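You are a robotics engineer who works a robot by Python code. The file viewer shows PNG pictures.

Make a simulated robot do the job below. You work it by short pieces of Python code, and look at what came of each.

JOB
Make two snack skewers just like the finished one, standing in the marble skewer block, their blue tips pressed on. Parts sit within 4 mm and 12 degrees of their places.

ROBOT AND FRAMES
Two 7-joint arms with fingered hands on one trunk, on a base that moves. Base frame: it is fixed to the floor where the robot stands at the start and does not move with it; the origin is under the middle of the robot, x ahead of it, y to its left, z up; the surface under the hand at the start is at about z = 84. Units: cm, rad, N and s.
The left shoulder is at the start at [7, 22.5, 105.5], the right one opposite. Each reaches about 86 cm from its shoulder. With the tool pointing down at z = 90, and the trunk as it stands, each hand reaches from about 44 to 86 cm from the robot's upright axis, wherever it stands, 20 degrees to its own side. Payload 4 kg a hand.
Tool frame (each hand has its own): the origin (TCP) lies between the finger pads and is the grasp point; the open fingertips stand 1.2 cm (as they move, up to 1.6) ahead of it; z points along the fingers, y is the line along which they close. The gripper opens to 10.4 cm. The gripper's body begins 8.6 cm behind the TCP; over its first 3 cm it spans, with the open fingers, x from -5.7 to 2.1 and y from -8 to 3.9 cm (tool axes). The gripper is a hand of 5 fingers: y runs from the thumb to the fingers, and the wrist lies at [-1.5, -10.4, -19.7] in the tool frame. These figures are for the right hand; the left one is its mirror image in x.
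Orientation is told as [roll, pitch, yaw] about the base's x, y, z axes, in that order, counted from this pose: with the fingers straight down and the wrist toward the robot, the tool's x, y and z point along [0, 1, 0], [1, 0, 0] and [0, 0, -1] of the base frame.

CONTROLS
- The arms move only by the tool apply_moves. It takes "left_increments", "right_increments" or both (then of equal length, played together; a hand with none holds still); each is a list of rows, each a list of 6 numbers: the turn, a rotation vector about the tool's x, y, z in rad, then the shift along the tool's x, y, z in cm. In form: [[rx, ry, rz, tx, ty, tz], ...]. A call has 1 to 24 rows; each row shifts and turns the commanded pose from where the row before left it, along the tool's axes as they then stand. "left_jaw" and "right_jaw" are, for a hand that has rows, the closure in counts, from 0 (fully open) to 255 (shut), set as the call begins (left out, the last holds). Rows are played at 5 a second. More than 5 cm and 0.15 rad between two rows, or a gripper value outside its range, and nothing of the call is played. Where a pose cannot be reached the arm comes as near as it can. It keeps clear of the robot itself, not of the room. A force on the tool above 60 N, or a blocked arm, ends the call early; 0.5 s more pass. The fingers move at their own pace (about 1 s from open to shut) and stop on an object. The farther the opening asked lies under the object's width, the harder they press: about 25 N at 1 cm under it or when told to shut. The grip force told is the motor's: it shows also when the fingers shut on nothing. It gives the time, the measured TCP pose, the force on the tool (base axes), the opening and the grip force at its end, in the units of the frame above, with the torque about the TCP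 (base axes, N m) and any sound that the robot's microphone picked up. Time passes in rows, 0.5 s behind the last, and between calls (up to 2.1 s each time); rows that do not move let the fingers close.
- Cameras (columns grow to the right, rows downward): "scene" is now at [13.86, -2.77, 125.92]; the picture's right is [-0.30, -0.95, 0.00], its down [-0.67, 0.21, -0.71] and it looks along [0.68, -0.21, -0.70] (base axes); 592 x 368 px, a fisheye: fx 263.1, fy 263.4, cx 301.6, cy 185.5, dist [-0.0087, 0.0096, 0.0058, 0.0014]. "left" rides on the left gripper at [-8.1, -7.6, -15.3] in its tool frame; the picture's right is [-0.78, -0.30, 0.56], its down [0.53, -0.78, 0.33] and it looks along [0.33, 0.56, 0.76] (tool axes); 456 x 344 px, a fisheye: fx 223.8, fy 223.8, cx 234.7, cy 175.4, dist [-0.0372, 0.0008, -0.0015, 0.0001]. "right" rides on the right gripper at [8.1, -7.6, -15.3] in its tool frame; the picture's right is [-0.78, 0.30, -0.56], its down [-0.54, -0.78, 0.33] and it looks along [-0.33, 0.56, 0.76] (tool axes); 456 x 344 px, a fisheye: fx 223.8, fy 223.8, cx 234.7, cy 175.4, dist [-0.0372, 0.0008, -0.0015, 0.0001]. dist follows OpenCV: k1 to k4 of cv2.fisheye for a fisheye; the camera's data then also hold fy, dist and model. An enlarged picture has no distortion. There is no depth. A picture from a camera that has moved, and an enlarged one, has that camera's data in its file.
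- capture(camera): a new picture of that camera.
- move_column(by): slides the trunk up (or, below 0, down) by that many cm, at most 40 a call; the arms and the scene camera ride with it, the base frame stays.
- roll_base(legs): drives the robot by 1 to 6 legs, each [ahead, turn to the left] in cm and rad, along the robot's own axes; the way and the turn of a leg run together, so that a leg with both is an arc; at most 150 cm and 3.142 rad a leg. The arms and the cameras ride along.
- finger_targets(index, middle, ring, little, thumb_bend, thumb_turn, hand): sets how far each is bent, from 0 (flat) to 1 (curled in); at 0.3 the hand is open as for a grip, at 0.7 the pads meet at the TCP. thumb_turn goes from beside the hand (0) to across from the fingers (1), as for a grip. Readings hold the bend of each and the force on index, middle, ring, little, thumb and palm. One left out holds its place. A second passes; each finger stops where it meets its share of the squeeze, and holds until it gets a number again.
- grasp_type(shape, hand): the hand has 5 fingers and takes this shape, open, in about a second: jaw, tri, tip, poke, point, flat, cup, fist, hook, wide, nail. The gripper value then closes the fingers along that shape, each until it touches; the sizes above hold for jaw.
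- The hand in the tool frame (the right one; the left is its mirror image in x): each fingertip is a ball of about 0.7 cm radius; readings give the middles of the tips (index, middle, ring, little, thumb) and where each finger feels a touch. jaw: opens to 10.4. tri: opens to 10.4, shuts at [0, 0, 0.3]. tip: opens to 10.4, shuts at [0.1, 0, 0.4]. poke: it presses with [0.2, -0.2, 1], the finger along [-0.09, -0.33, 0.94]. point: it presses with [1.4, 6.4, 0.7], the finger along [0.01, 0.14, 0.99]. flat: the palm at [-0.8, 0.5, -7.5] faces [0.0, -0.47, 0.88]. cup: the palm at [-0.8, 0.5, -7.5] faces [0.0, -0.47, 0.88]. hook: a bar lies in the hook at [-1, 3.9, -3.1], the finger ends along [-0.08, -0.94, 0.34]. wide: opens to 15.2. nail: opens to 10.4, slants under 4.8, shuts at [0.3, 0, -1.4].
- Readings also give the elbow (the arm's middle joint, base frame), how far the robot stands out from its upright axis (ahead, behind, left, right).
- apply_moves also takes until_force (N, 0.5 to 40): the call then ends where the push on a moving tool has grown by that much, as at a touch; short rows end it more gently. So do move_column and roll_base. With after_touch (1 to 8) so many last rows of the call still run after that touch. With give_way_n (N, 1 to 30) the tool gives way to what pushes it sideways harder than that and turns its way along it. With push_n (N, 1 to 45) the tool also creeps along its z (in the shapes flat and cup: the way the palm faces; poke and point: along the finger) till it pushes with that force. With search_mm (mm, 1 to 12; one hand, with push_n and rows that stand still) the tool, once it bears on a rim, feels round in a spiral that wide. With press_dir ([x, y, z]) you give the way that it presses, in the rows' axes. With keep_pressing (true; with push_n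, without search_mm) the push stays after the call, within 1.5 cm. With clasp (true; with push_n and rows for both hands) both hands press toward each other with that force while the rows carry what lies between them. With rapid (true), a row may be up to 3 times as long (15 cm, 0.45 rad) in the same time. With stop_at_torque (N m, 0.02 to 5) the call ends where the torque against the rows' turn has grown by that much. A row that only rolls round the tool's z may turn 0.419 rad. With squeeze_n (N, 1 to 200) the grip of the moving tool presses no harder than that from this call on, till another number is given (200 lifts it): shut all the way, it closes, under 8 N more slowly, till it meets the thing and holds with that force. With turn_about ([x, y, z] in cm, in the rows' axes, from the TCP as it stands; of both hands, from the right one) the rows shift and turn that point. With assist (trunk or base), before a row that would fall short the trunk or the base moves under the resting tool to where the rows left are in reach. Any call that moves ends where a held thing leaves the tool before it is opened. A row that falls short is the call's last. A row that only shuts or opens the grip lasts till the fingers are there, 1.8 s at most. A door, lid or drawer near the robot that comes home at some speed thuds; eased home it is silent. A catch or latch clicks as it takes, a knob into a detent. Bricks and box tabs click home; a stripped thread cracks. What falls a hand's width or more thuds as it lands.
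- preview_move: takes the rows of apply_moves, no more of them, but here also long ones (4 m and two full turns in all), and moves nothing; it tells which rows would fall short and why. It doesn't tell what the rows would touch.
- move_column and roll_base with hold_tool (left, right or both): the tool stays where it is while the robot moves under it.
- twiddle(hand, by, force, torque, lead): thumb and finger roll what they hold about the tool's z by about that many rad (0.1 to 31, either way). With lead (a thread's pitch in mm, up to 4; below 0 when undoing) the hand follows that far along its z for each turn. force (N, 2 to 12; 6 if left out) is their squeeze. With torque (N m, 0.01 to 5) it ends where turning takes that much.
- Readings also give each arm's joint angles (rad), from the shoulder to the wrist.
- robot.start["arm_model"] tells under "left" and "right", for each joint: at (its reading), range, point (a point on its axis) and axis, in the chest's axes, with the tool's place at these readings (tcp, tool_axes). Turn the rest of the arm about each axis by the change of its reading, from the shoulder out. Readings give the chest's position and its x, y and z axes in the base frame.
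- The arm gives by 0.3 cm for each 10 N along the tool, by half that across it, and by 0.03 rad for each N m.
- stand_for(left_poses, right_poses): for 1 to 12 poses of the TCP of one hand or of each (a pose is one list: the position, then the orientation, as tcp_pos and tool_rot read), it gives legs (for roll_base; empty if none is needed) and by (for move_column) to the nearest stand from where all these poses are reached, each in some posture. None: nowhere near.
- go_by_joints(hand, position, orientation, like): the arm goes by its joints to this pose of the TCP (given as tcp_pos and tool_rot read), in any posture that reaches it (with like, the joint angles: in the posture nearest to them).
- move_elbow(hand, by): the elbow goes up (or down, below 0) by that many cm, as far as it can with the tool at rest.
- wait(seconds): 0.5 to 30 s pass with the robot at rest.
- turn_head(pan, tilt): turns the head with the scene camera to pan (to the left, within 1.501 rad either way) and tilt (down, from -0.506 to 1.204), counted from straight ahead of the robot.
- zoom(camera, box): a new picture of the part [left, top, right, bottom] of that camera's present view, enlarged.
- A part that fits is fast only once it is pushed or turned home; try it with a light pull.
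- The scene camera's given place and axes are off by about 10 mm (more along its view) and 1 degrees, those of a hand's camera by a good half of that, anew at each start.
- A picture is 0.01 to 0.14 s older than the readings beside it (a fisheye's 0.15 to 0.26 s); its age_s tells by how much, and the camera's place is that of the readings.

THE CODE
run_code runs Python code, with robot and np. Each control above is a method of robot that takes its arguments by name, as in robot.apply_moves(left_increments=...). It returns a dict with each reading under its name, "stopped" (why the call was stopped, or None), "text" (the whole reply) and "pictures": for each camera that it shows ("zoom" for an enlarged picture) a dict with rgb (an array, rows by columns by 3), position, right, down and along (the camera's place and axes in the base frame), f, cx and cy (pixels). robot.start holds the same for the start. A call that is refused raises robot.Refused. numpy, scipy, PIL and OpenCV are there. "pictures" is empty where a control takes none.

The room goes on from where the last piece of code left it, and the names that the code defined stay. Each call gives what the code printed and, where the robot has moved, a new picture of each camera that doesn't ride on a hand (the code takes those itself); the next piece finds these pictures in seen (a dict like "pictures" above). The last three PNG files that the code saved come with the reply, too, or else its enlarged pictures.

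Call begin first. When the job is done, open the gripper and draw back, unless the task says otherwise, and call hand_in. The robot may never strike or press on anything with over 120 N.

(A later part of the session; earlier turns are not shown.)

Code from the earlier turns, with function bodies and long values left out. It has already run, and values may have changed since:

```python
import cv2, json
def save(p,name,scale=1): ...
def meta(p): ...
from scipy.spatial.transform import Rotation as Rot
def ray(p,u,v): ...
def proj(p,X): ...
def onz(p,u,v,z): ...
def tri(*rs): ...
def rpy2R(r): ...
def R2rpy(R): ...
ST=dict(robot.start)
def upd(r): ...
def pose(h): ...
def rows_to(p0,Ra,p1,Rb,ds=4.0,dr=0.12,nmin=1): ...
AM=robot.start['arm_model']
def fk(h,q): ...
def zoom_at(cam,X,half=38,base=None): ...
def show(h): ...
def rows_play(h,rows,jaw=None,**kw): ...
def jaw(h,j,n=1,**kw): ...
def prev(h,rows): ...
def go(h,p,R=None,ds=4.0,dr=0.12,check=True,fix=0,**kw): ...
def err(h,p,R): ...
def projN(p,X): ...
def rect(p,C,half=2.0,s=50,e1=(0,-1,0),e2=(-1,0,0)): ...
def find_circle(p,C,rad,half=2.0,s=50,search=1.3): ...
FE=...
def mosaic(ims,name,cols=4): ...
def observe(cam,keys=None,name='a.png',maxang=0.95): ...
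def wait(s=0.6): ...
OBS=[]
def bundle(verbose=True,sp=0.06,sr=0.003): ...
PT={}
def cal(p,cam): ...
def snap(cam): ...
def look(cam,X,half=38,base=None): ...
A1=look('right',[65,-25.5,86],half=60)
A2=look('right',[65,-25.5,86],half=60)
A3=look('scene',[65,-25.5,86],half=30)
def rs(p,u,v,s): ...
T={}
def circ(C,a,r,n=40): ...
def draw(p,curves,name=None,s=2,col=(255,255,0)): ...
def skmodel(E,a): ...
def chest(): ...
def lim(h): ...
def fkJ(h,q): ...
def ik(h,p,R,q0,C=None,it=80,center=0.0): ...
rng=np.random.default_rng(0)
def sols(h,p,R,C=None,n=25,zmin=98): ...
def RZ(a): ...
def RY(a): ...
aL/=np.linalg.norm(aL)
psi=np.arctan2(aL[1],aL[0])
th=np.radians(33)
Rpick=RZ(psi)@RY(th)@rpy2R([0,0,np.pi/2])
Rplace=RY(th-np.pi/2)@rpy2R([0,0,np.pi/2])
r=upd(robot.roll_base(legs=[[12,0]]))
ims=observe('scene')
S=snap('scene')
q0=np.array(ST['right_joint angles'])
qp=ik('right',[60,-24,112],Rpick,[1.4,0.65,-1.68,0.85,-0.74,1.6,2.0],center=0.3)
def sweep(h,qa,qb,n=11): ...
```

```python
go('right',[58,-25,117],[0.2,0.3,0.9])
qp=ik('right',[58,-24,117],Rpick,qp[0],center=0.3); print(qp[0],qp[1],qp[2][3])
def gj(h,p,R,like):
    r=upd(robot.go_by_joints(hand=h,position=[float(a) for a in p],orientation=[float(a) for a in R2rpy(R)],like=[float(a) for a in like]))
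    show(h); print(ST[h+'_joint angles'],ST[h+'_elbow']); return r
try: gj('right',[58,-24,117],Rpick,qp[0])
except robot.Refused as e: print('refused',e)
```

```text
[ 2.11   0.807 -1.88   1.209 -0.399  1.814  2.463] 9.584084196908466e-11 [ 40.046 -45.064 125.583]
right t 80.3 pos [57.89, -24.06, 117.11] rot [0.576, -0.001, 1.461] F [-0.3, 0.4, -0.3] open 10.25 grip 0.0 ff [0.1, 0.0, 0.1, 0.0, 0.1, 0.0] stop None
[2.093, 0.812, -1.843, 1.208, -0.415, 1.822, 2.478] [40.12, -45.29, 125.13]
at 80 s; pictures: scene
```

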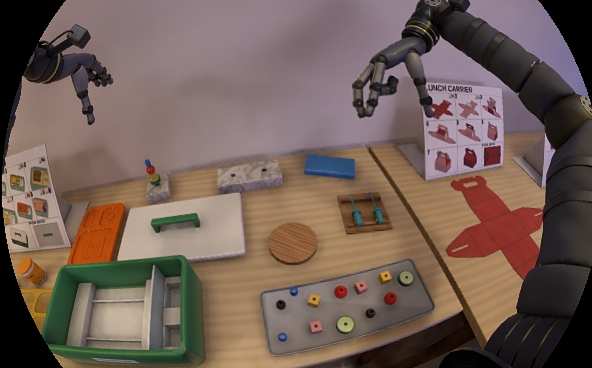

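```python
allims=[]; SAM=[]
for tg in [([70,22,106],[0,-0.3,0]),([74,14,104],[0,-0.2,-0.7]),([62,12,106],[-0.2,0,-1.2]),([56,8,106],[0,0.1,-0.5]),([68,30,106],[-0.3,-0.6,0.1])]:
    try: go('left',*tg)
    except RuntimeError: continue
    wait(1.2); print(err('left',*tg),ST['left_elbow'],ST['left_joint angles'])
    allims+=observe('left')
    SAM.append(zoom_at('left',[83.5,29,92]))
mosaic(allims,'a.png',8); mosaic([np.asarray(s_['rgb']).astype(np.uint8) for s_ in SAM],'b.png',3)
bundle()
for k in PT: FE[k]=(PT[k].copy(),FE[k][1])
```

```text
(array([ 0.16, -0.01,  0.12]), array([-0.   , -0.003, -0.001])) [39.94, 47.16, 107.36] [1.23, 0.89, -0.874, 2.065, 0.768, -1.51, 0.918]
(array([-0.06, -0.05, -0.13]), array([-0.004,  0.002,  0.004])) [44.02, 43.29, 106.68] [1.25, 0.717, -0.873, 1.676, 1.26, -1.222, 0.115]
(array([0.  , 0.21, 0.02]), array([ 0.002, -0.002, -0.001])) [44.4, 42.32, 108.43] [1.316, 0.693, -0.838, 1.677, 1.761, -1.567, -0.166]
(array([ 0.04, -0.06,  0.01]), array([-0.001,  0.006, -0.004])) [46.5, 40.47, 112.57] [1.485, 0.637, -1.012, 2.131, 1.337, -1.716, 0.885]
(array([-0.22,  0.01,  0.01]), array([0.003, 0.005, 0.003])) [24.53, 54.87, 110.91] [0.909, 1.424, -0.799, 2.222, 0.63, -0.754, 1.244]
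right [ 0.473 -0.274  0.496 -0.012 -0.001 -0.002] [0.102 0.128 0.135 0.003 0.003 0.003]
left [-0.213 -0.111 -1.03   0.003 -0.003 -0.008] [0.147 0.198 0.146 0.004 0.003 0.004]
scene [-0.222  0.04  -0.991 -0.002  0.005 -0.   ] [0.184 0.194 0.156 0.004 0.004 0.004]
chL [44.063 -8.05  86.558] [0.087 0.082 0.165]
chR [ 45.395 -23.84   86.55 ] [0.093 0.095 0.184]
cucL [ 37.829 -12.728  85.72 ] [0.091 0.087 0.175]
cucR [ 44.004 -28.564  85.723] [0.1   0.106 0.198]
hL [82.867  6.113 87.383] [0.194 0.12  0.198]
hR [83.228 -2.843 87.386] [0.181 0.124 0.198]
hamL [38.533 -7.113 86.561] [0.09  0.085 0.168]
hamR [ 44.663 -18.025  86.538] [0.088 0.088 0.174]
res [0.012 0.002 0.005 0.013 0.005 0.003 0.011 0.021 0.037 0.003 0.005 0.029 0.011 0.01  0.01  0.007 0.006 0.006 0.01  0.012 0.009 0.015 0.008 0.006 0.002 0.006
 0.004 0.007 0.008 0.007 0.015 0.005 0.011 0.012 0.005 0.005 0.014 0.003 0.002 0.005 0.008 0.007 0.006 0.001 0.009 0.009 0.012 0.003 0.001 0.01  0.008 0.008
 0.011 0.008 0.001 0.01  0.003 0.012 0.013 0.009 0.003 0.004 0.009 0.008]
[[ 0.007 -0.017 -0.006  0.002  0.001 -0.001]
 [ 0.001  0.007 -0.005 -0.001 -0.    -0.001]
 [-0.002  0.    -0.003 -0.001 -0.    -0.001]
 [-0.005  0.012  0.002 -0.001 -0.001  0.001]
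 [-0.004 -0.003  0.     0.001  0.     0.001]
 [-0.006  0.033  0.019 -0.001  0.001  0.001]
 [ 0.003 -0.038 -0.014 -0.001 -0.     0.   ]
 [-0.007  0.02  -0.091  0.001 -0.001 -0.001]
 [-0.02  -0.006  0.016  0.001 -0.001  0.001]
 [ 0.038 -0.014  0.066 -0.001  0.    -0.001]
 [-0.004 -0.012  0.015  0.     0.    -0.   ]
 [ 0.003  0.013 -0.018 -0.     0.     0.   ]]
at 95 s; pictures: scene, a.png, b.png
```

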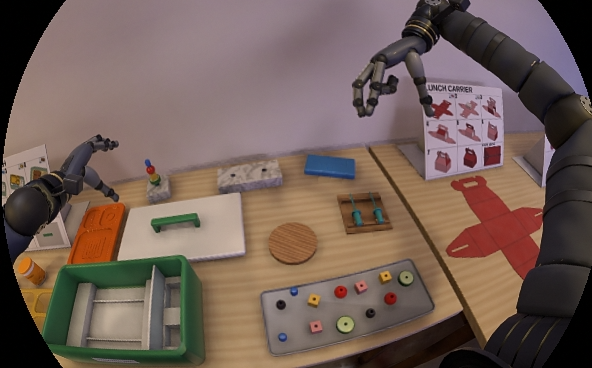

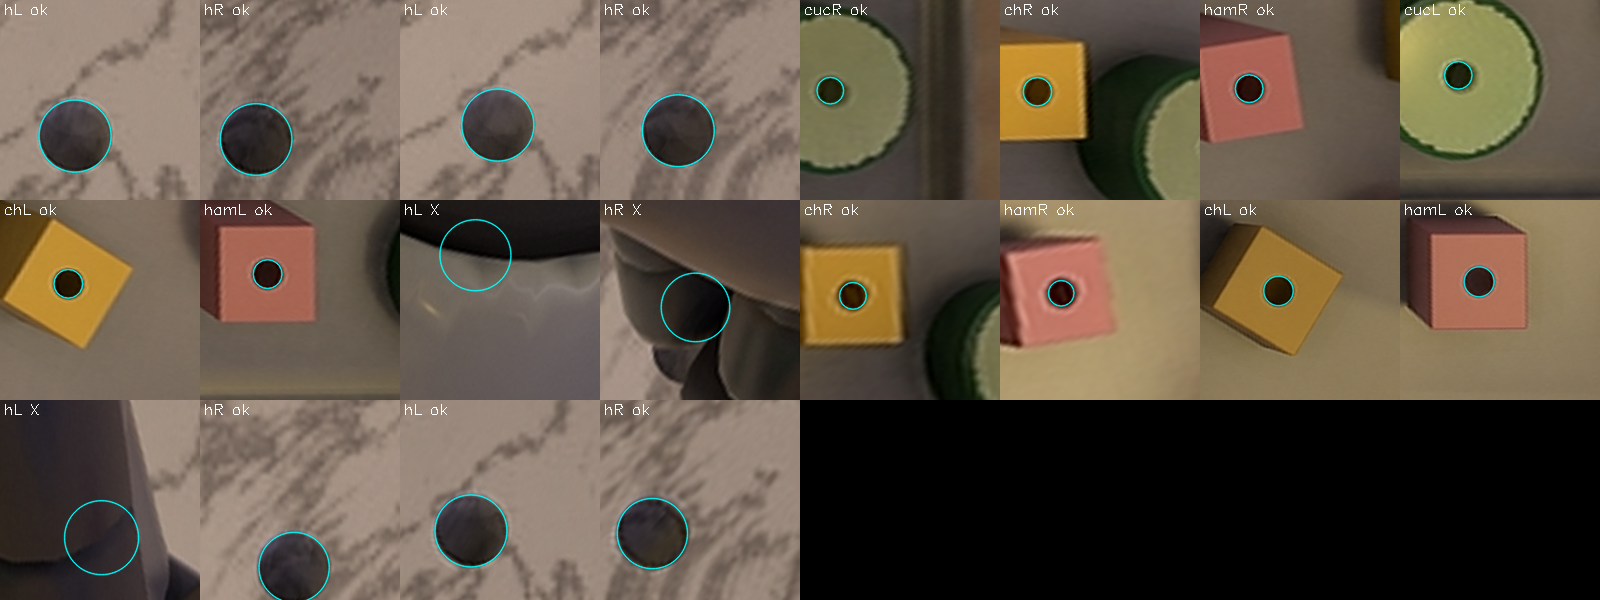

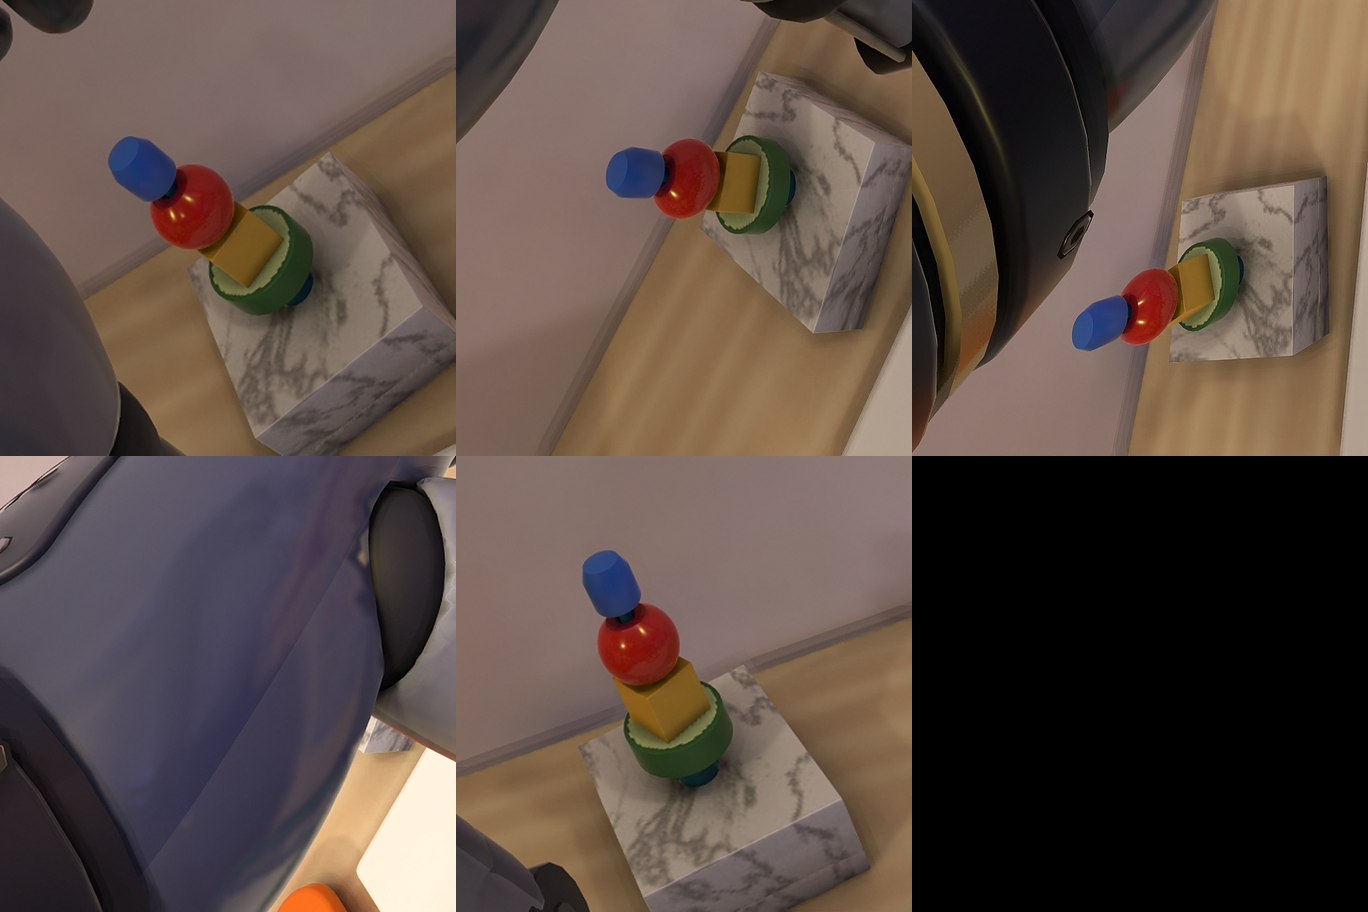

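```python
SC=[cal(s_,'left') for s_ in SAM]
top=tri(ray(SC[0],126,155),ray(SC[1],620-456,172),ray(SC[2],1084-912,336),ray(SC[4],601-456,564-456)); print(top)
def side(p,C,half=6,s=60,ticks=True):
    d=np.array(C,float)-p['position']; d[2]=0; d/=np.linalg.norm(d); e1=np.cross(d,[0,0,1.]); 
    im,X=rect(p,C,half,s,e1=e1,e2=(0,0,-1)); im=im.copy(); n=im.shape[0]
    if ticks:
        for z in np.arange(np.ceil(C[2]-half),C[2]+half,1.0):
            y=int(round((n-1)/2-(z-C[2])*s)); cv2.line(im,(0,y),(25,y),(255,255,0),1); cv2.putText(im,str(int(z)),(28,y+4),0,0.4,(255,255,0)); cv2.line(im,(n//2-3,y),(n//2+3,y),(255,255,0),1)
    return im
Sz=look('scene',[83.3,29,92],half=30)
Cs=np.array([top[0][0],top[0][1],92.5])
mosaic([side(SC[4],Cs),side(Sz,Cs)],'a.png',2)
ims=[rect(SC[0],[Cs[0],Cs[1],top[0][2]],2.5,80)[0],rect(SC[1],[Cs[0],Cs[1],90.3],2.5,80)[0],rect(SC[4],[Cs[0],Cs[1],90.3],2.5,80)[0]]; mosaic(ims,'b.png',3)
```

```text
(array([83.763, 29.718, 96.401]), [0.045, 0.069, 0.172, 0.082])
at 95 s; pictures: a.png, b.png
```

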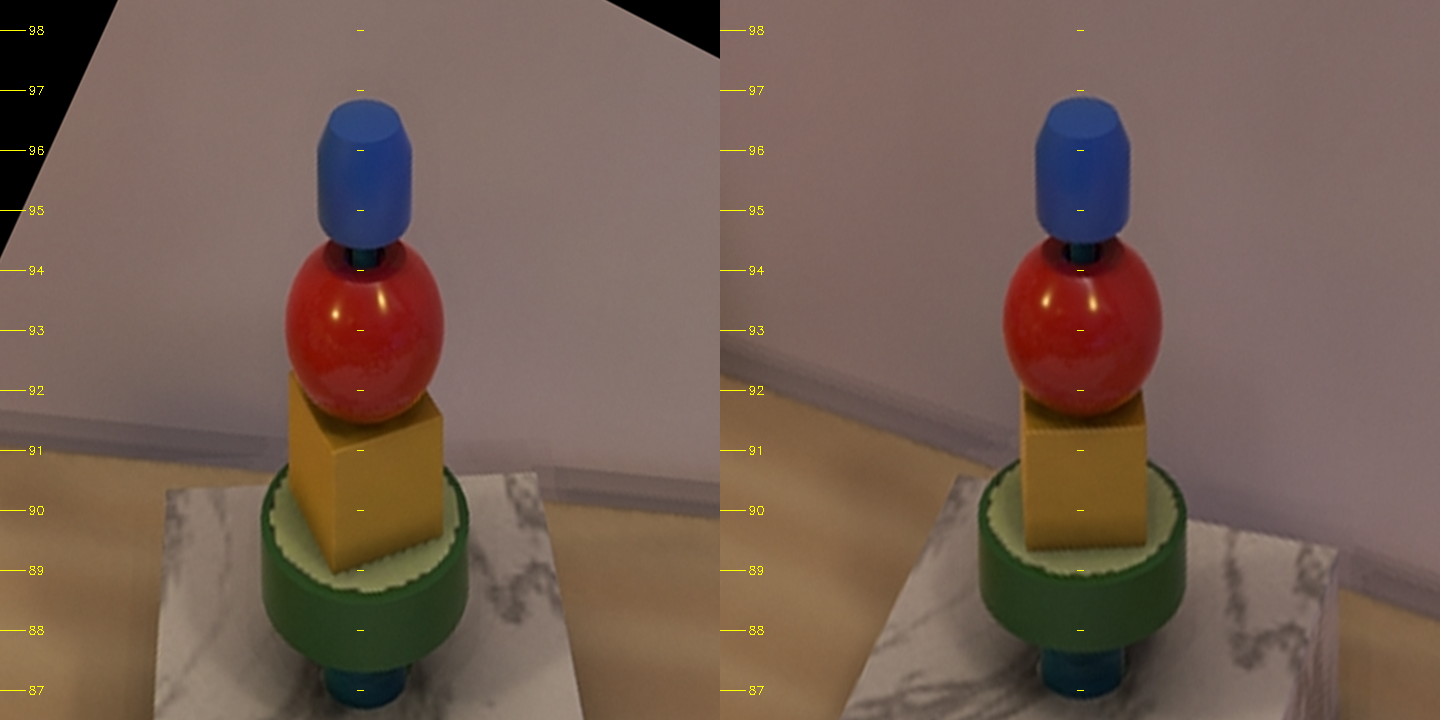

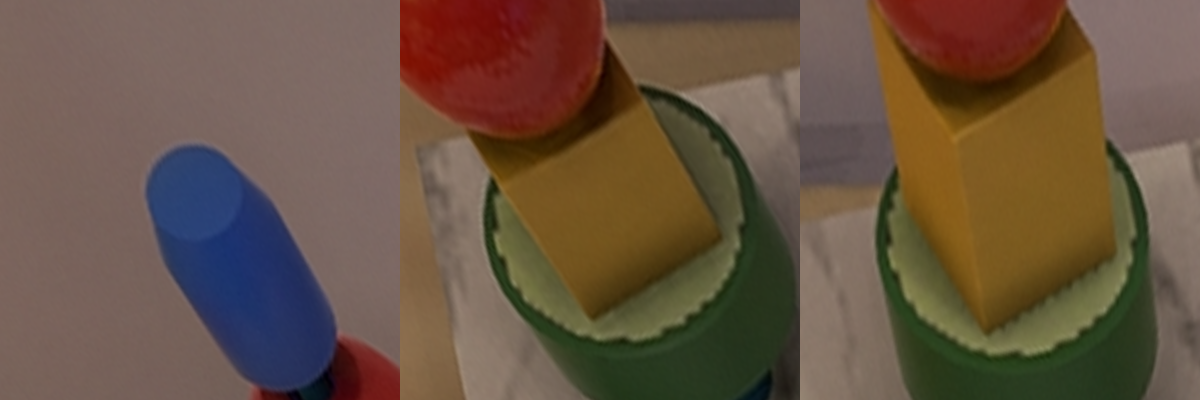

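```python
def recal(p):
    q=dict(p['raw']); q['rgb']=p['rgb']; r=cal(q,p['cam'])
    for h in('left','right'): r[h+'_pose']=p[h+'_pose']
    return r
A1,A2,A3=map(recal,(A1,A2,A3))
T['tipL']=tri(rs(A1,617,217,2),rs(A2,672,246,2),rs(A3,283,300,1.5))
T['tipR']=tri(rs(A1,793,417,2),rs(A3,532,273,1.5))
T['endL']=tri(rs(A1,216,551,2),rs(A2,168,440,2),rs(A3,408,602,1.5))
T['endR']=tri(rs(A1,455,789,2),rs(A2,276,736,2),rs(A3,683,568,1.5))
for k in ['tipL','tipR','endL','endR']: print(k,T[k])
go('left',[72,24,110],[0,-0.2,-0.3])
upd(robot.grasp_type(shape='tip',hand='right')); r=jaw('right',185); print(r['right_opening'],r['right_fingertips'])
G=T['endL'][0]+5.3*aL; G[2]=86.25
Ppick=G-Rpick[:,2]*0.15
go('right',Ppick+[0,0,8],Rpick); wait(1.2); show('right'); print(ST['right_joint angles'],ST['right_elbow'])
def tipsW(h):
    p,R=pose(h); return np.array(ST[h+'_fingertips'])@R.T+p
def tipcurves(p,h):
    t=tipsW(h); return [circ(x,x-p['position'],0.7) for x in (t[0],t[4])]
B=look('right',G+[0,0,3],half=70); draw(B,skmodel(T['endL'][0],aL)+tipcurves(B,'right'),'a.png')
B=look('scene',G+[2,0,6],half=55); draw(B,skmodel(T['endL'][0],aL)+tipcurves(B,'right'),'b.png',1.5)
```

```text
tipL (array([ 70.555, -24.205,  86.301]), [0.054, 0.09, 0.055])
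tipR (array([ 70.061, -29.777,  86.225]), [0.0, 0.0])
endL (array([ 59.974, -23.049,  86.246]), [0.017, 0.065, 0.052])
endR (array([ 59.382, -28.61 ,  86.272]), [0.035, 0.071, 0.048])
2.96 [[0.11, 2.07, 0.36], [-0.97, -0.46, -4.7], [-2.46, -0.64, -5.49], [-3.58, -0.82, -6.21], [0.0, -2.1, 0.34]]
right t 102.0 pos [65.03, -23.7, 94.45] rot [0.578, -0.002, 1.462] F [-0.4, 0.7, -0.1] open 2.92 grip 0.0 ff [0.1, 0.1, 0.0, 0.0, 0.0, 0.0] stop None
[1.648, 0.67, -1.883, 0.963, -0.56, 1.634, 2.093] [45.75, -41.51, 115.07]
at 102 s; pictures: scene, a.png, b.png
```

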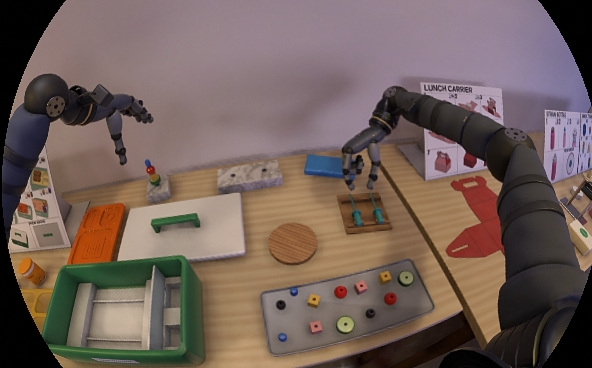

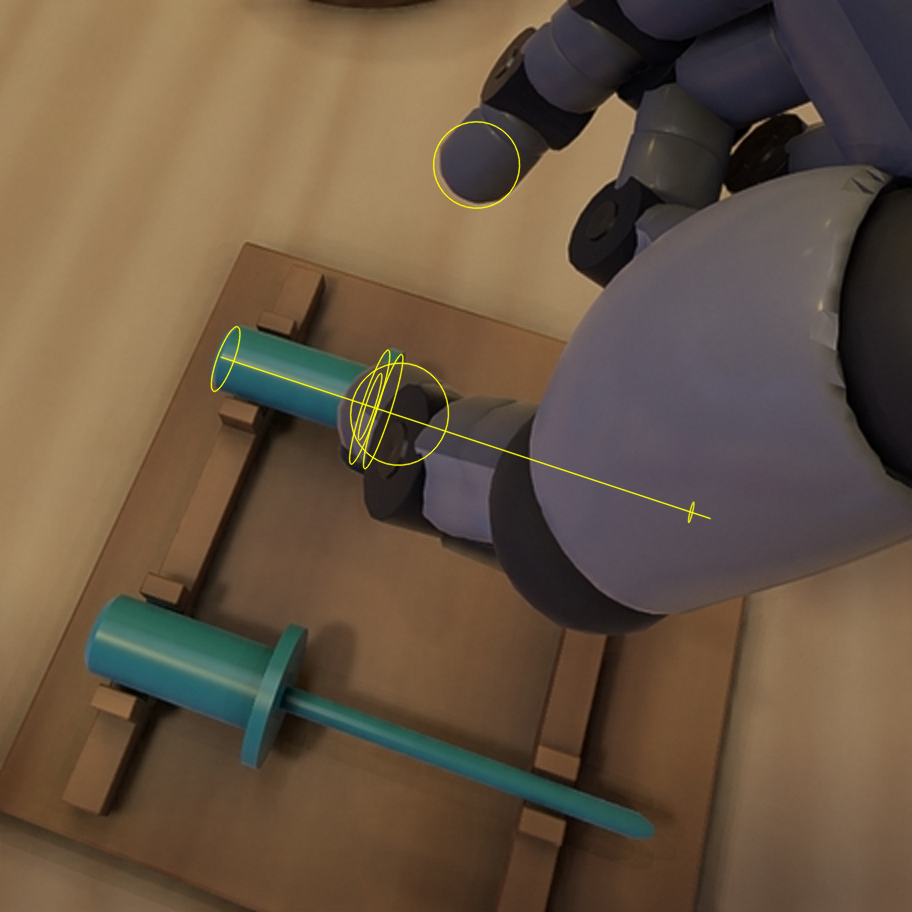

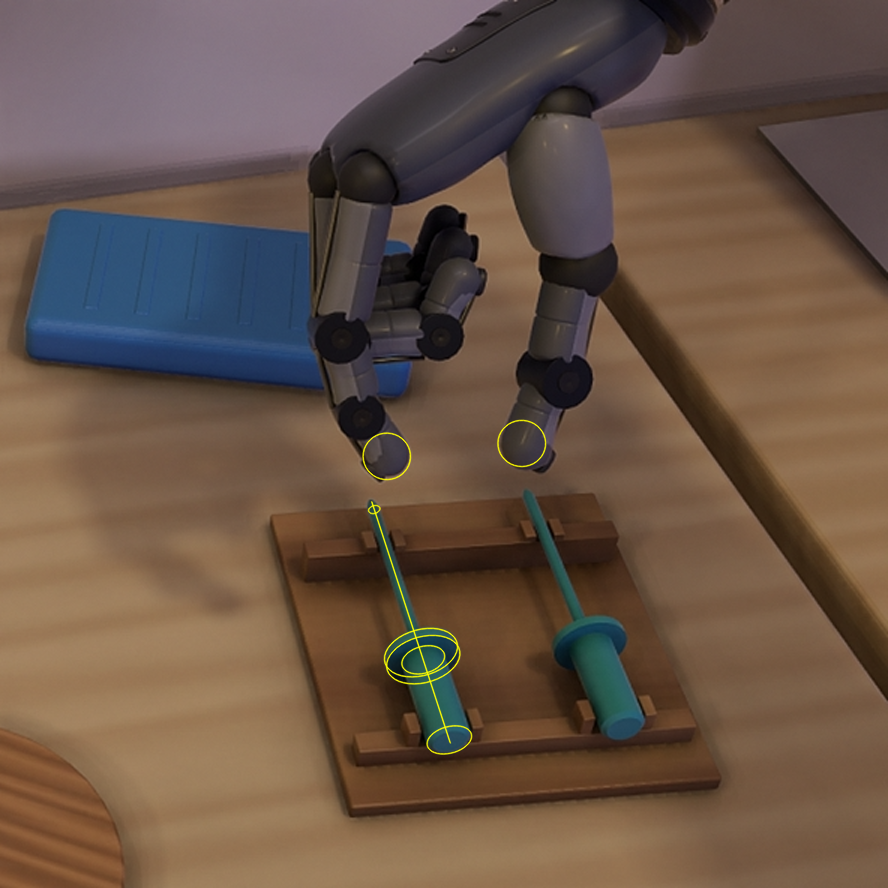

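```python
Ppick=G-Rpick[:,2]*0.28
jaw('right',210)
go('right',Ppick+[0,0,2.5],Rpick,ds=2); wait(0.6)
go('right',Ppick,Rpick,ds=0.5,until_force=4); wait(1.0); show('right'); print(err('right',Ppick,Rpick))
t=tipsW('right'); print(t[0],t[4],(t[0]+t[4])/2-G, ST['right_fingertips'])
B=look('right',G,half=50); draw(B,skmodel(T['endL'][0],aL)+tipcurves(B,'right'),'a.png')
B=look('scene',G+[2,0,2],half=30); draw(B,skmodel(T['endL'][0],aL)+tipcurves(B,'right'),'b.png',1.5)
B=look('left',G+[3,0,3],half=38); draw(B,skmodel(T['endL'][0],aL)+tipcurves(B,'right'),'c.png')
```

```text
right t 107.5 pos [65.27, -23.64, 86.51] rot [0.58, 0.007, 1.462] F [0.0, -0.3, -0.4] open 1.68 grip 0.0 ff [0.0, 0.0, 0.1, 0.0, 0.0, 0.0] stop None
(array([-0.124,  0.008,  0.025]), array([-0.007,  0.005,  0.001]))
[ 65.156 -22.031  86.15 ] [ 64.994 -25.392  86.267] [-0.167 -0.08  -0.042] [[0.05, 1.59, 0.45], [-0.97, -0.46, -4.7], [-2.46, -0.68, -5.45], [-3.58, -0.82, -6.21], [-0.07, -1.77, 0.26]]
at 108 s; pictures: scene, a.png, b.png, c.png
```

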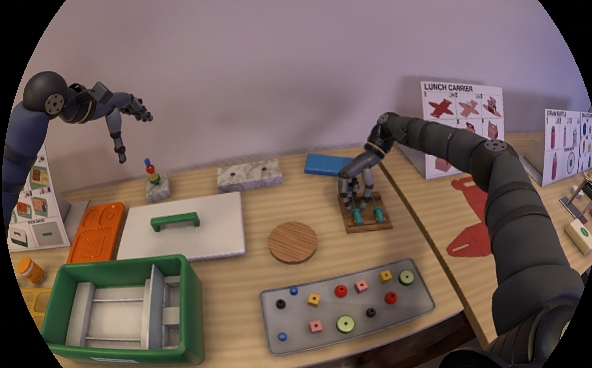

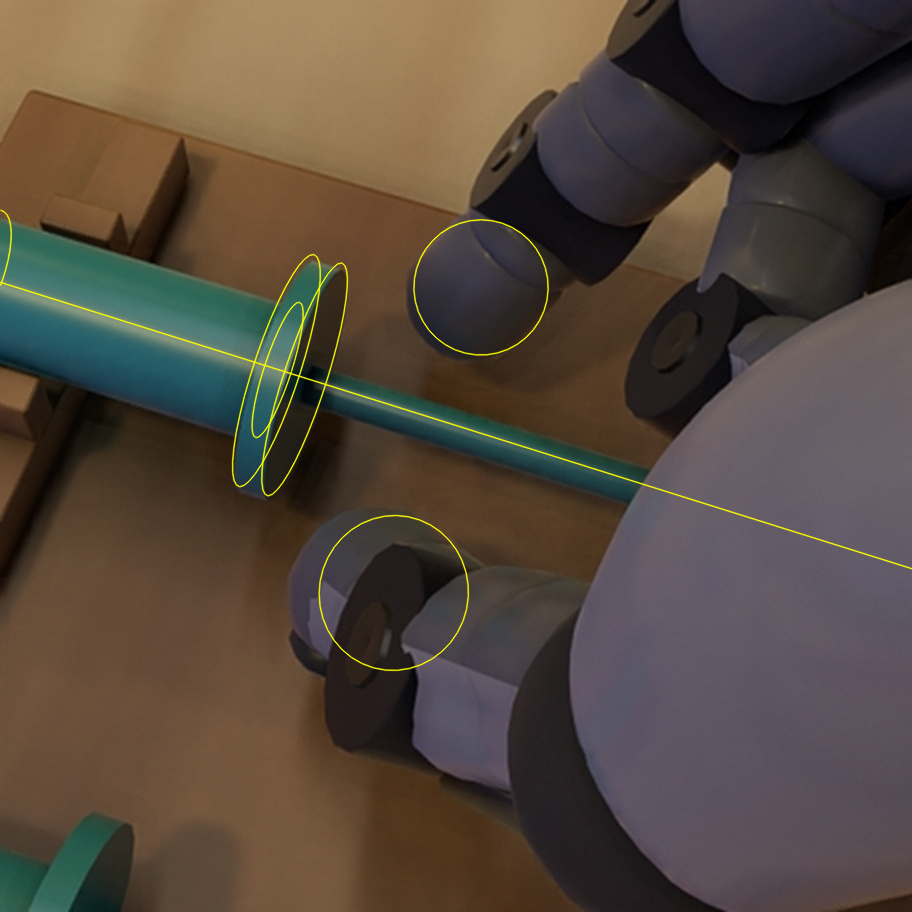

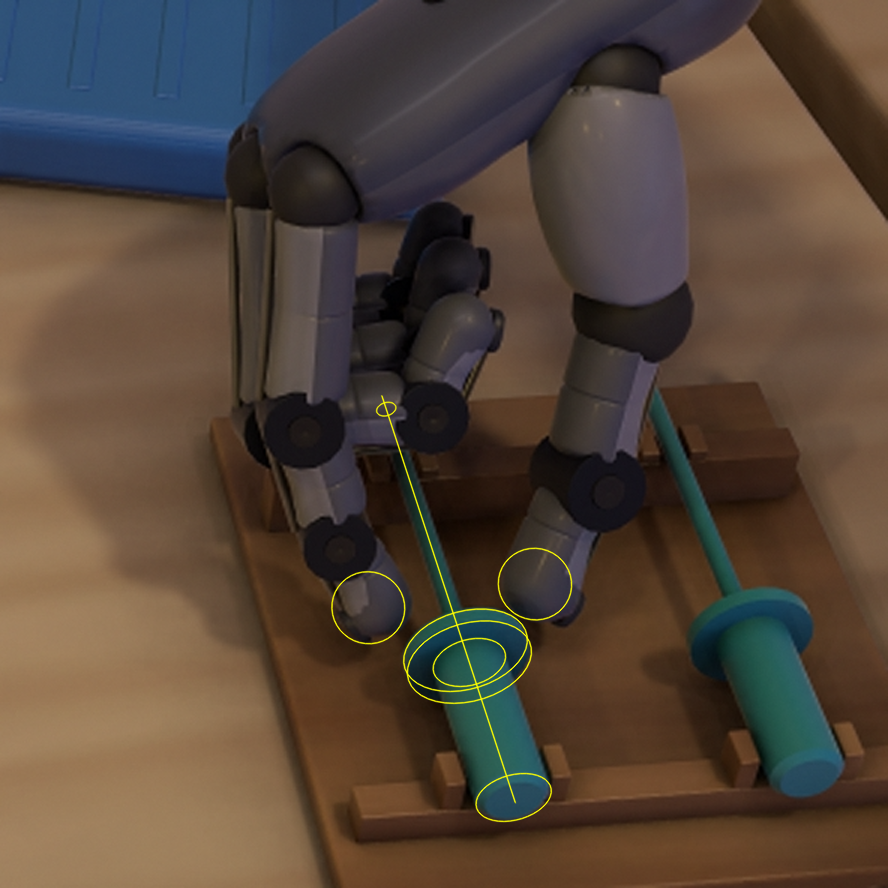

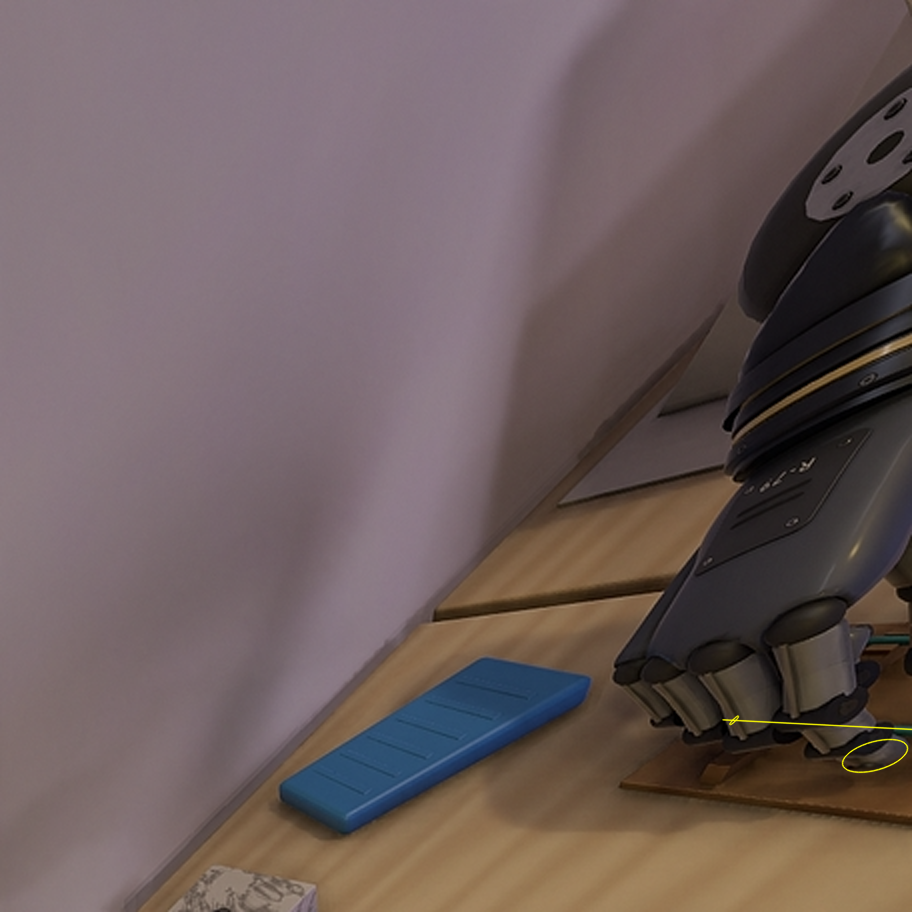

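```python
r=jaw('right',255,n=3,squeeze_n=8); wait(0.6); show('right'); print(ST['right_fingertips']); print({k:v for k,v in r.items() if 'touch' in k or 'sound' in k})
t=tipsW('right'); print(t[0],t[4],(t[0]+t[4])/2-G)
B=look('right',G,half=50); draw(B,skmodel(T['endL'][0],aL)+tipcurves(B,'right'),'a.png')
B=look('scene',G+[2,0,2],half=30); draw(B,skmodel(T['endL'][0],aL)+tipcurves(B,'right'),'b.png',1.5)
```

```text
right t 109.6 pos [65.21, -23.67, 86.6] rot [0.58, 0.007, 1.462] F [0.5, 0.5, 0.9] open 0.01 grip 3.2 ff [4.0, 0.1, 0.1, 0.1, 3.4, 0.1] stop None
[[0.18, 0.35, 0.43], [-0.91, -0.31, -5.56], [-2.52, -0.61, -6.24], [-3.74, -0.71, -6.83], [0.15, -0.9, 0.32]]
{'right_touch': [[0.14, -0.11, 0.58], None, None, None, [-0.16, -0.38, 0.41]]}
[ 64.864 -23.282  86.337] [ 64.813 -24.533  86.421] [-0.403 -0.276  0.129]
at 110 s; pictures: scene, a.png, b.png
```

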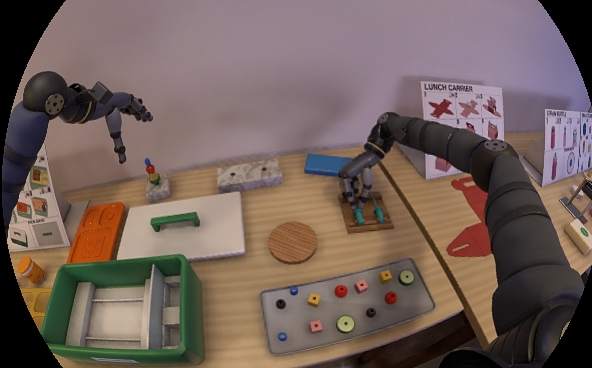

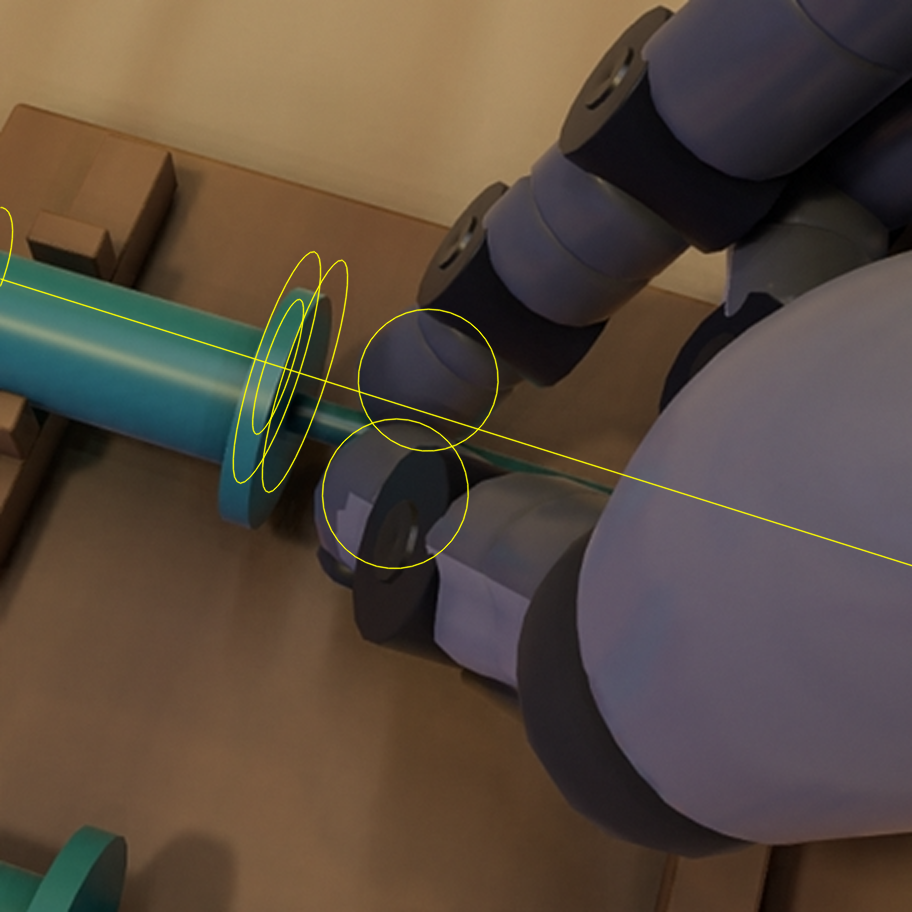

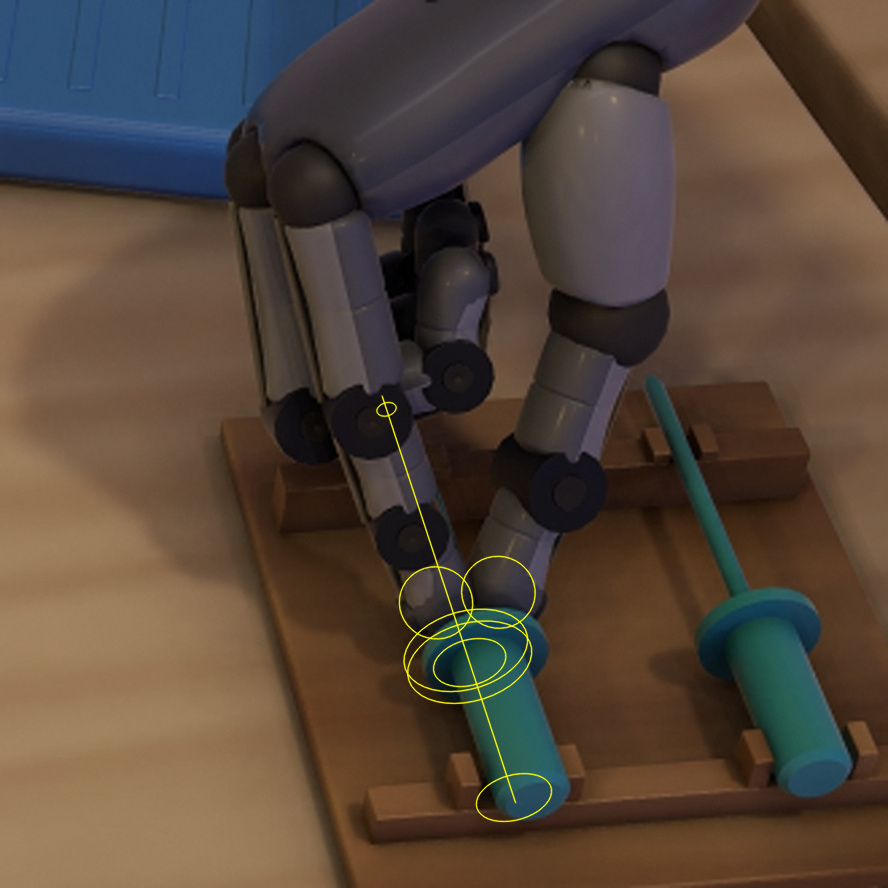

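```python
jaw('right',215,n=2)
p,R=pose('right'); go('right',p+[0.3,0,-0.32],R,ds=0.3); wait(0.6); show('right')
r=jaw('right',255,n=3,squeeze_n=8); wait(0.6); show('right'); print(ST['right_fingertips'],ST['right_touch'])
t=tipsW('right'); print(t[0],t[4],(t[0]+t[4])/2-G)
def touchW(h):
    p,R=pose(h); return [None if x is None else R@np.array(x)+p for x in ST[h+'_touch']]
print(touchW('right'))
B=look('right',G,half=50); draw(B,skmodel(T['endL'][0],aL)+tipcurves(B,'right'),'a.png')
B=look('scene',G+[2,0,2],half=30); draw(B,skmodel(T['endL'][0],aL)+tipcurves(B,'right'),'b.png',1.5)
```

```text
right t 112.8 pos [65.69, -23.62, 86.21] rot [0.58, 0.007, 1.463] F [-1.2, 0.7, -0.3] open 1.6 grip 0.0 ff [0.0, 0.1, 0.0, 0.0, 0.0, 0.1] stop None
right t 114.9 pos [65.7, -23.62, 86.21] rot [0.58, 0.007, 1.462] F [0.6, -0.3, -0.6] open 0.0 grip 8.0 ff [8.1, 0.0, 0.1, 0.0, 7.7, 0.0] stop None
[[0.14, 0.19, 0.38], [-0.92, -0.29, -5.88], [-2.56, -0.6, -6.47], [-3.62, -0.78, -7.08], [0.02, -1.17, 0.29]] [[0.35, -0.17, 0.16], None, None, None, [0.13, -0.53, 0.14]]
[ 65.397 -23.397  85.968] [ 65.398 -24.766  85.987] [ 0.156 -0.45  -0.273]
[array([ 65.303, -23.747,  86.269]), None, None, None, array([ 65.458, -24.127,  86.168])]
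at 115 s; pictures: scene, a.png, b.png
```

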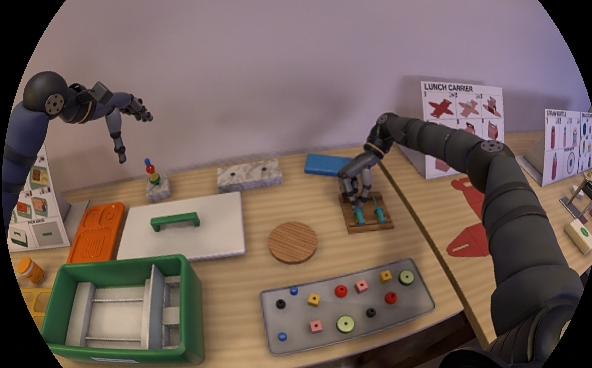

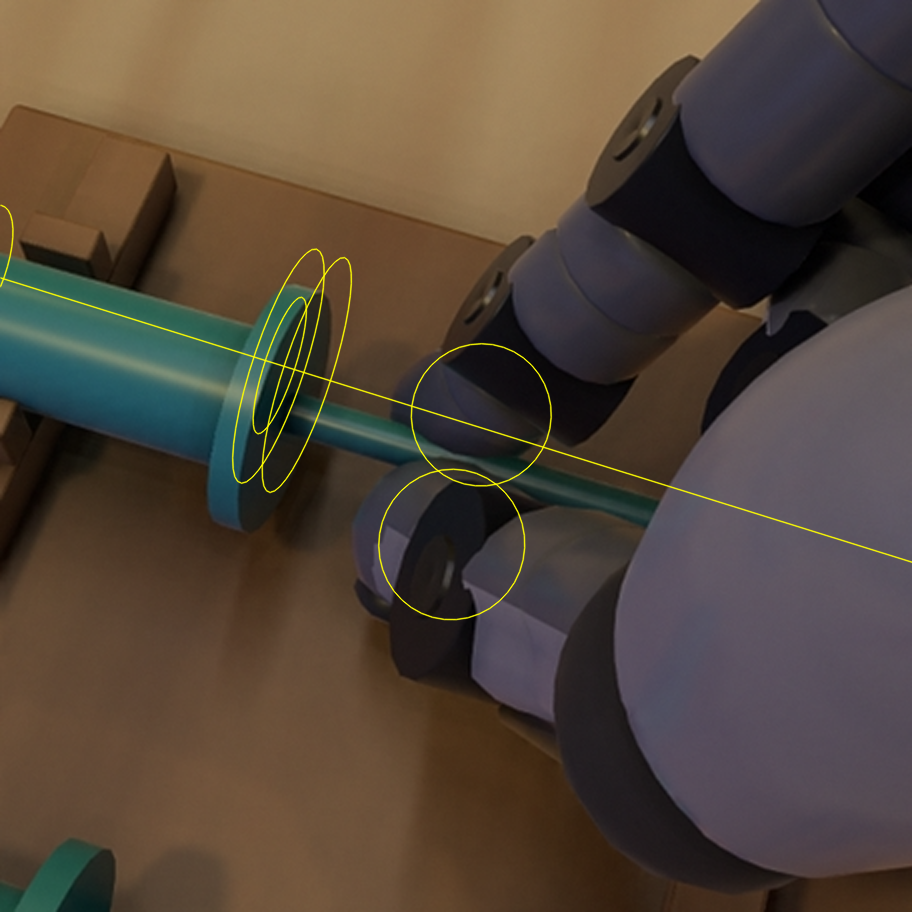

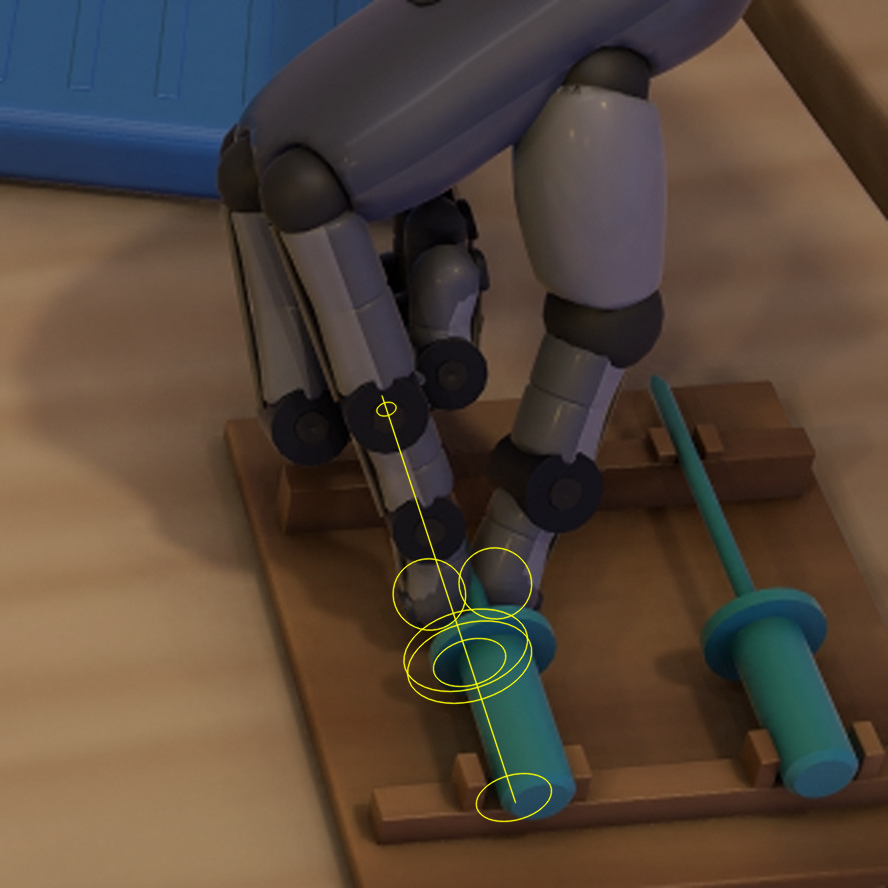

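```python
p,R=pose('right'); go('right',p+[0,0,2.0],R,ds=0.4); wait(1.0); show('right'); print(ST['right_fingertips'],ST['right_touch'])
B=look('right',G+[0,0,2],half=60); save(B,'a.png',2)
B=look('scene',G+[2,0,3],half=30); save(B,'b.png',1.5)
```

```text
right t 117.3 pos [65.5, -23.69, 88.21] rot [0.58, 0.007, 1.463] F [-0.2, -0.7, 0.2] open 0.0 grip 7.6 ff [7.9, 0.1, 0.0, 0.1, 7.8, 0.0] stop None
[[0.14, 0.19, 0.38], [-0.88, -0.25, -5.89], [-2.57, -0.48, -6.51], [-3.77, -0.52, -7.04], [0.02, -1.17, 0.29]] [[0.22, -0.22, 0.12], None, None, None, [0.17, -0.52, 0.12]]
at 117 s; pictures: scene, a.png, b.png
```

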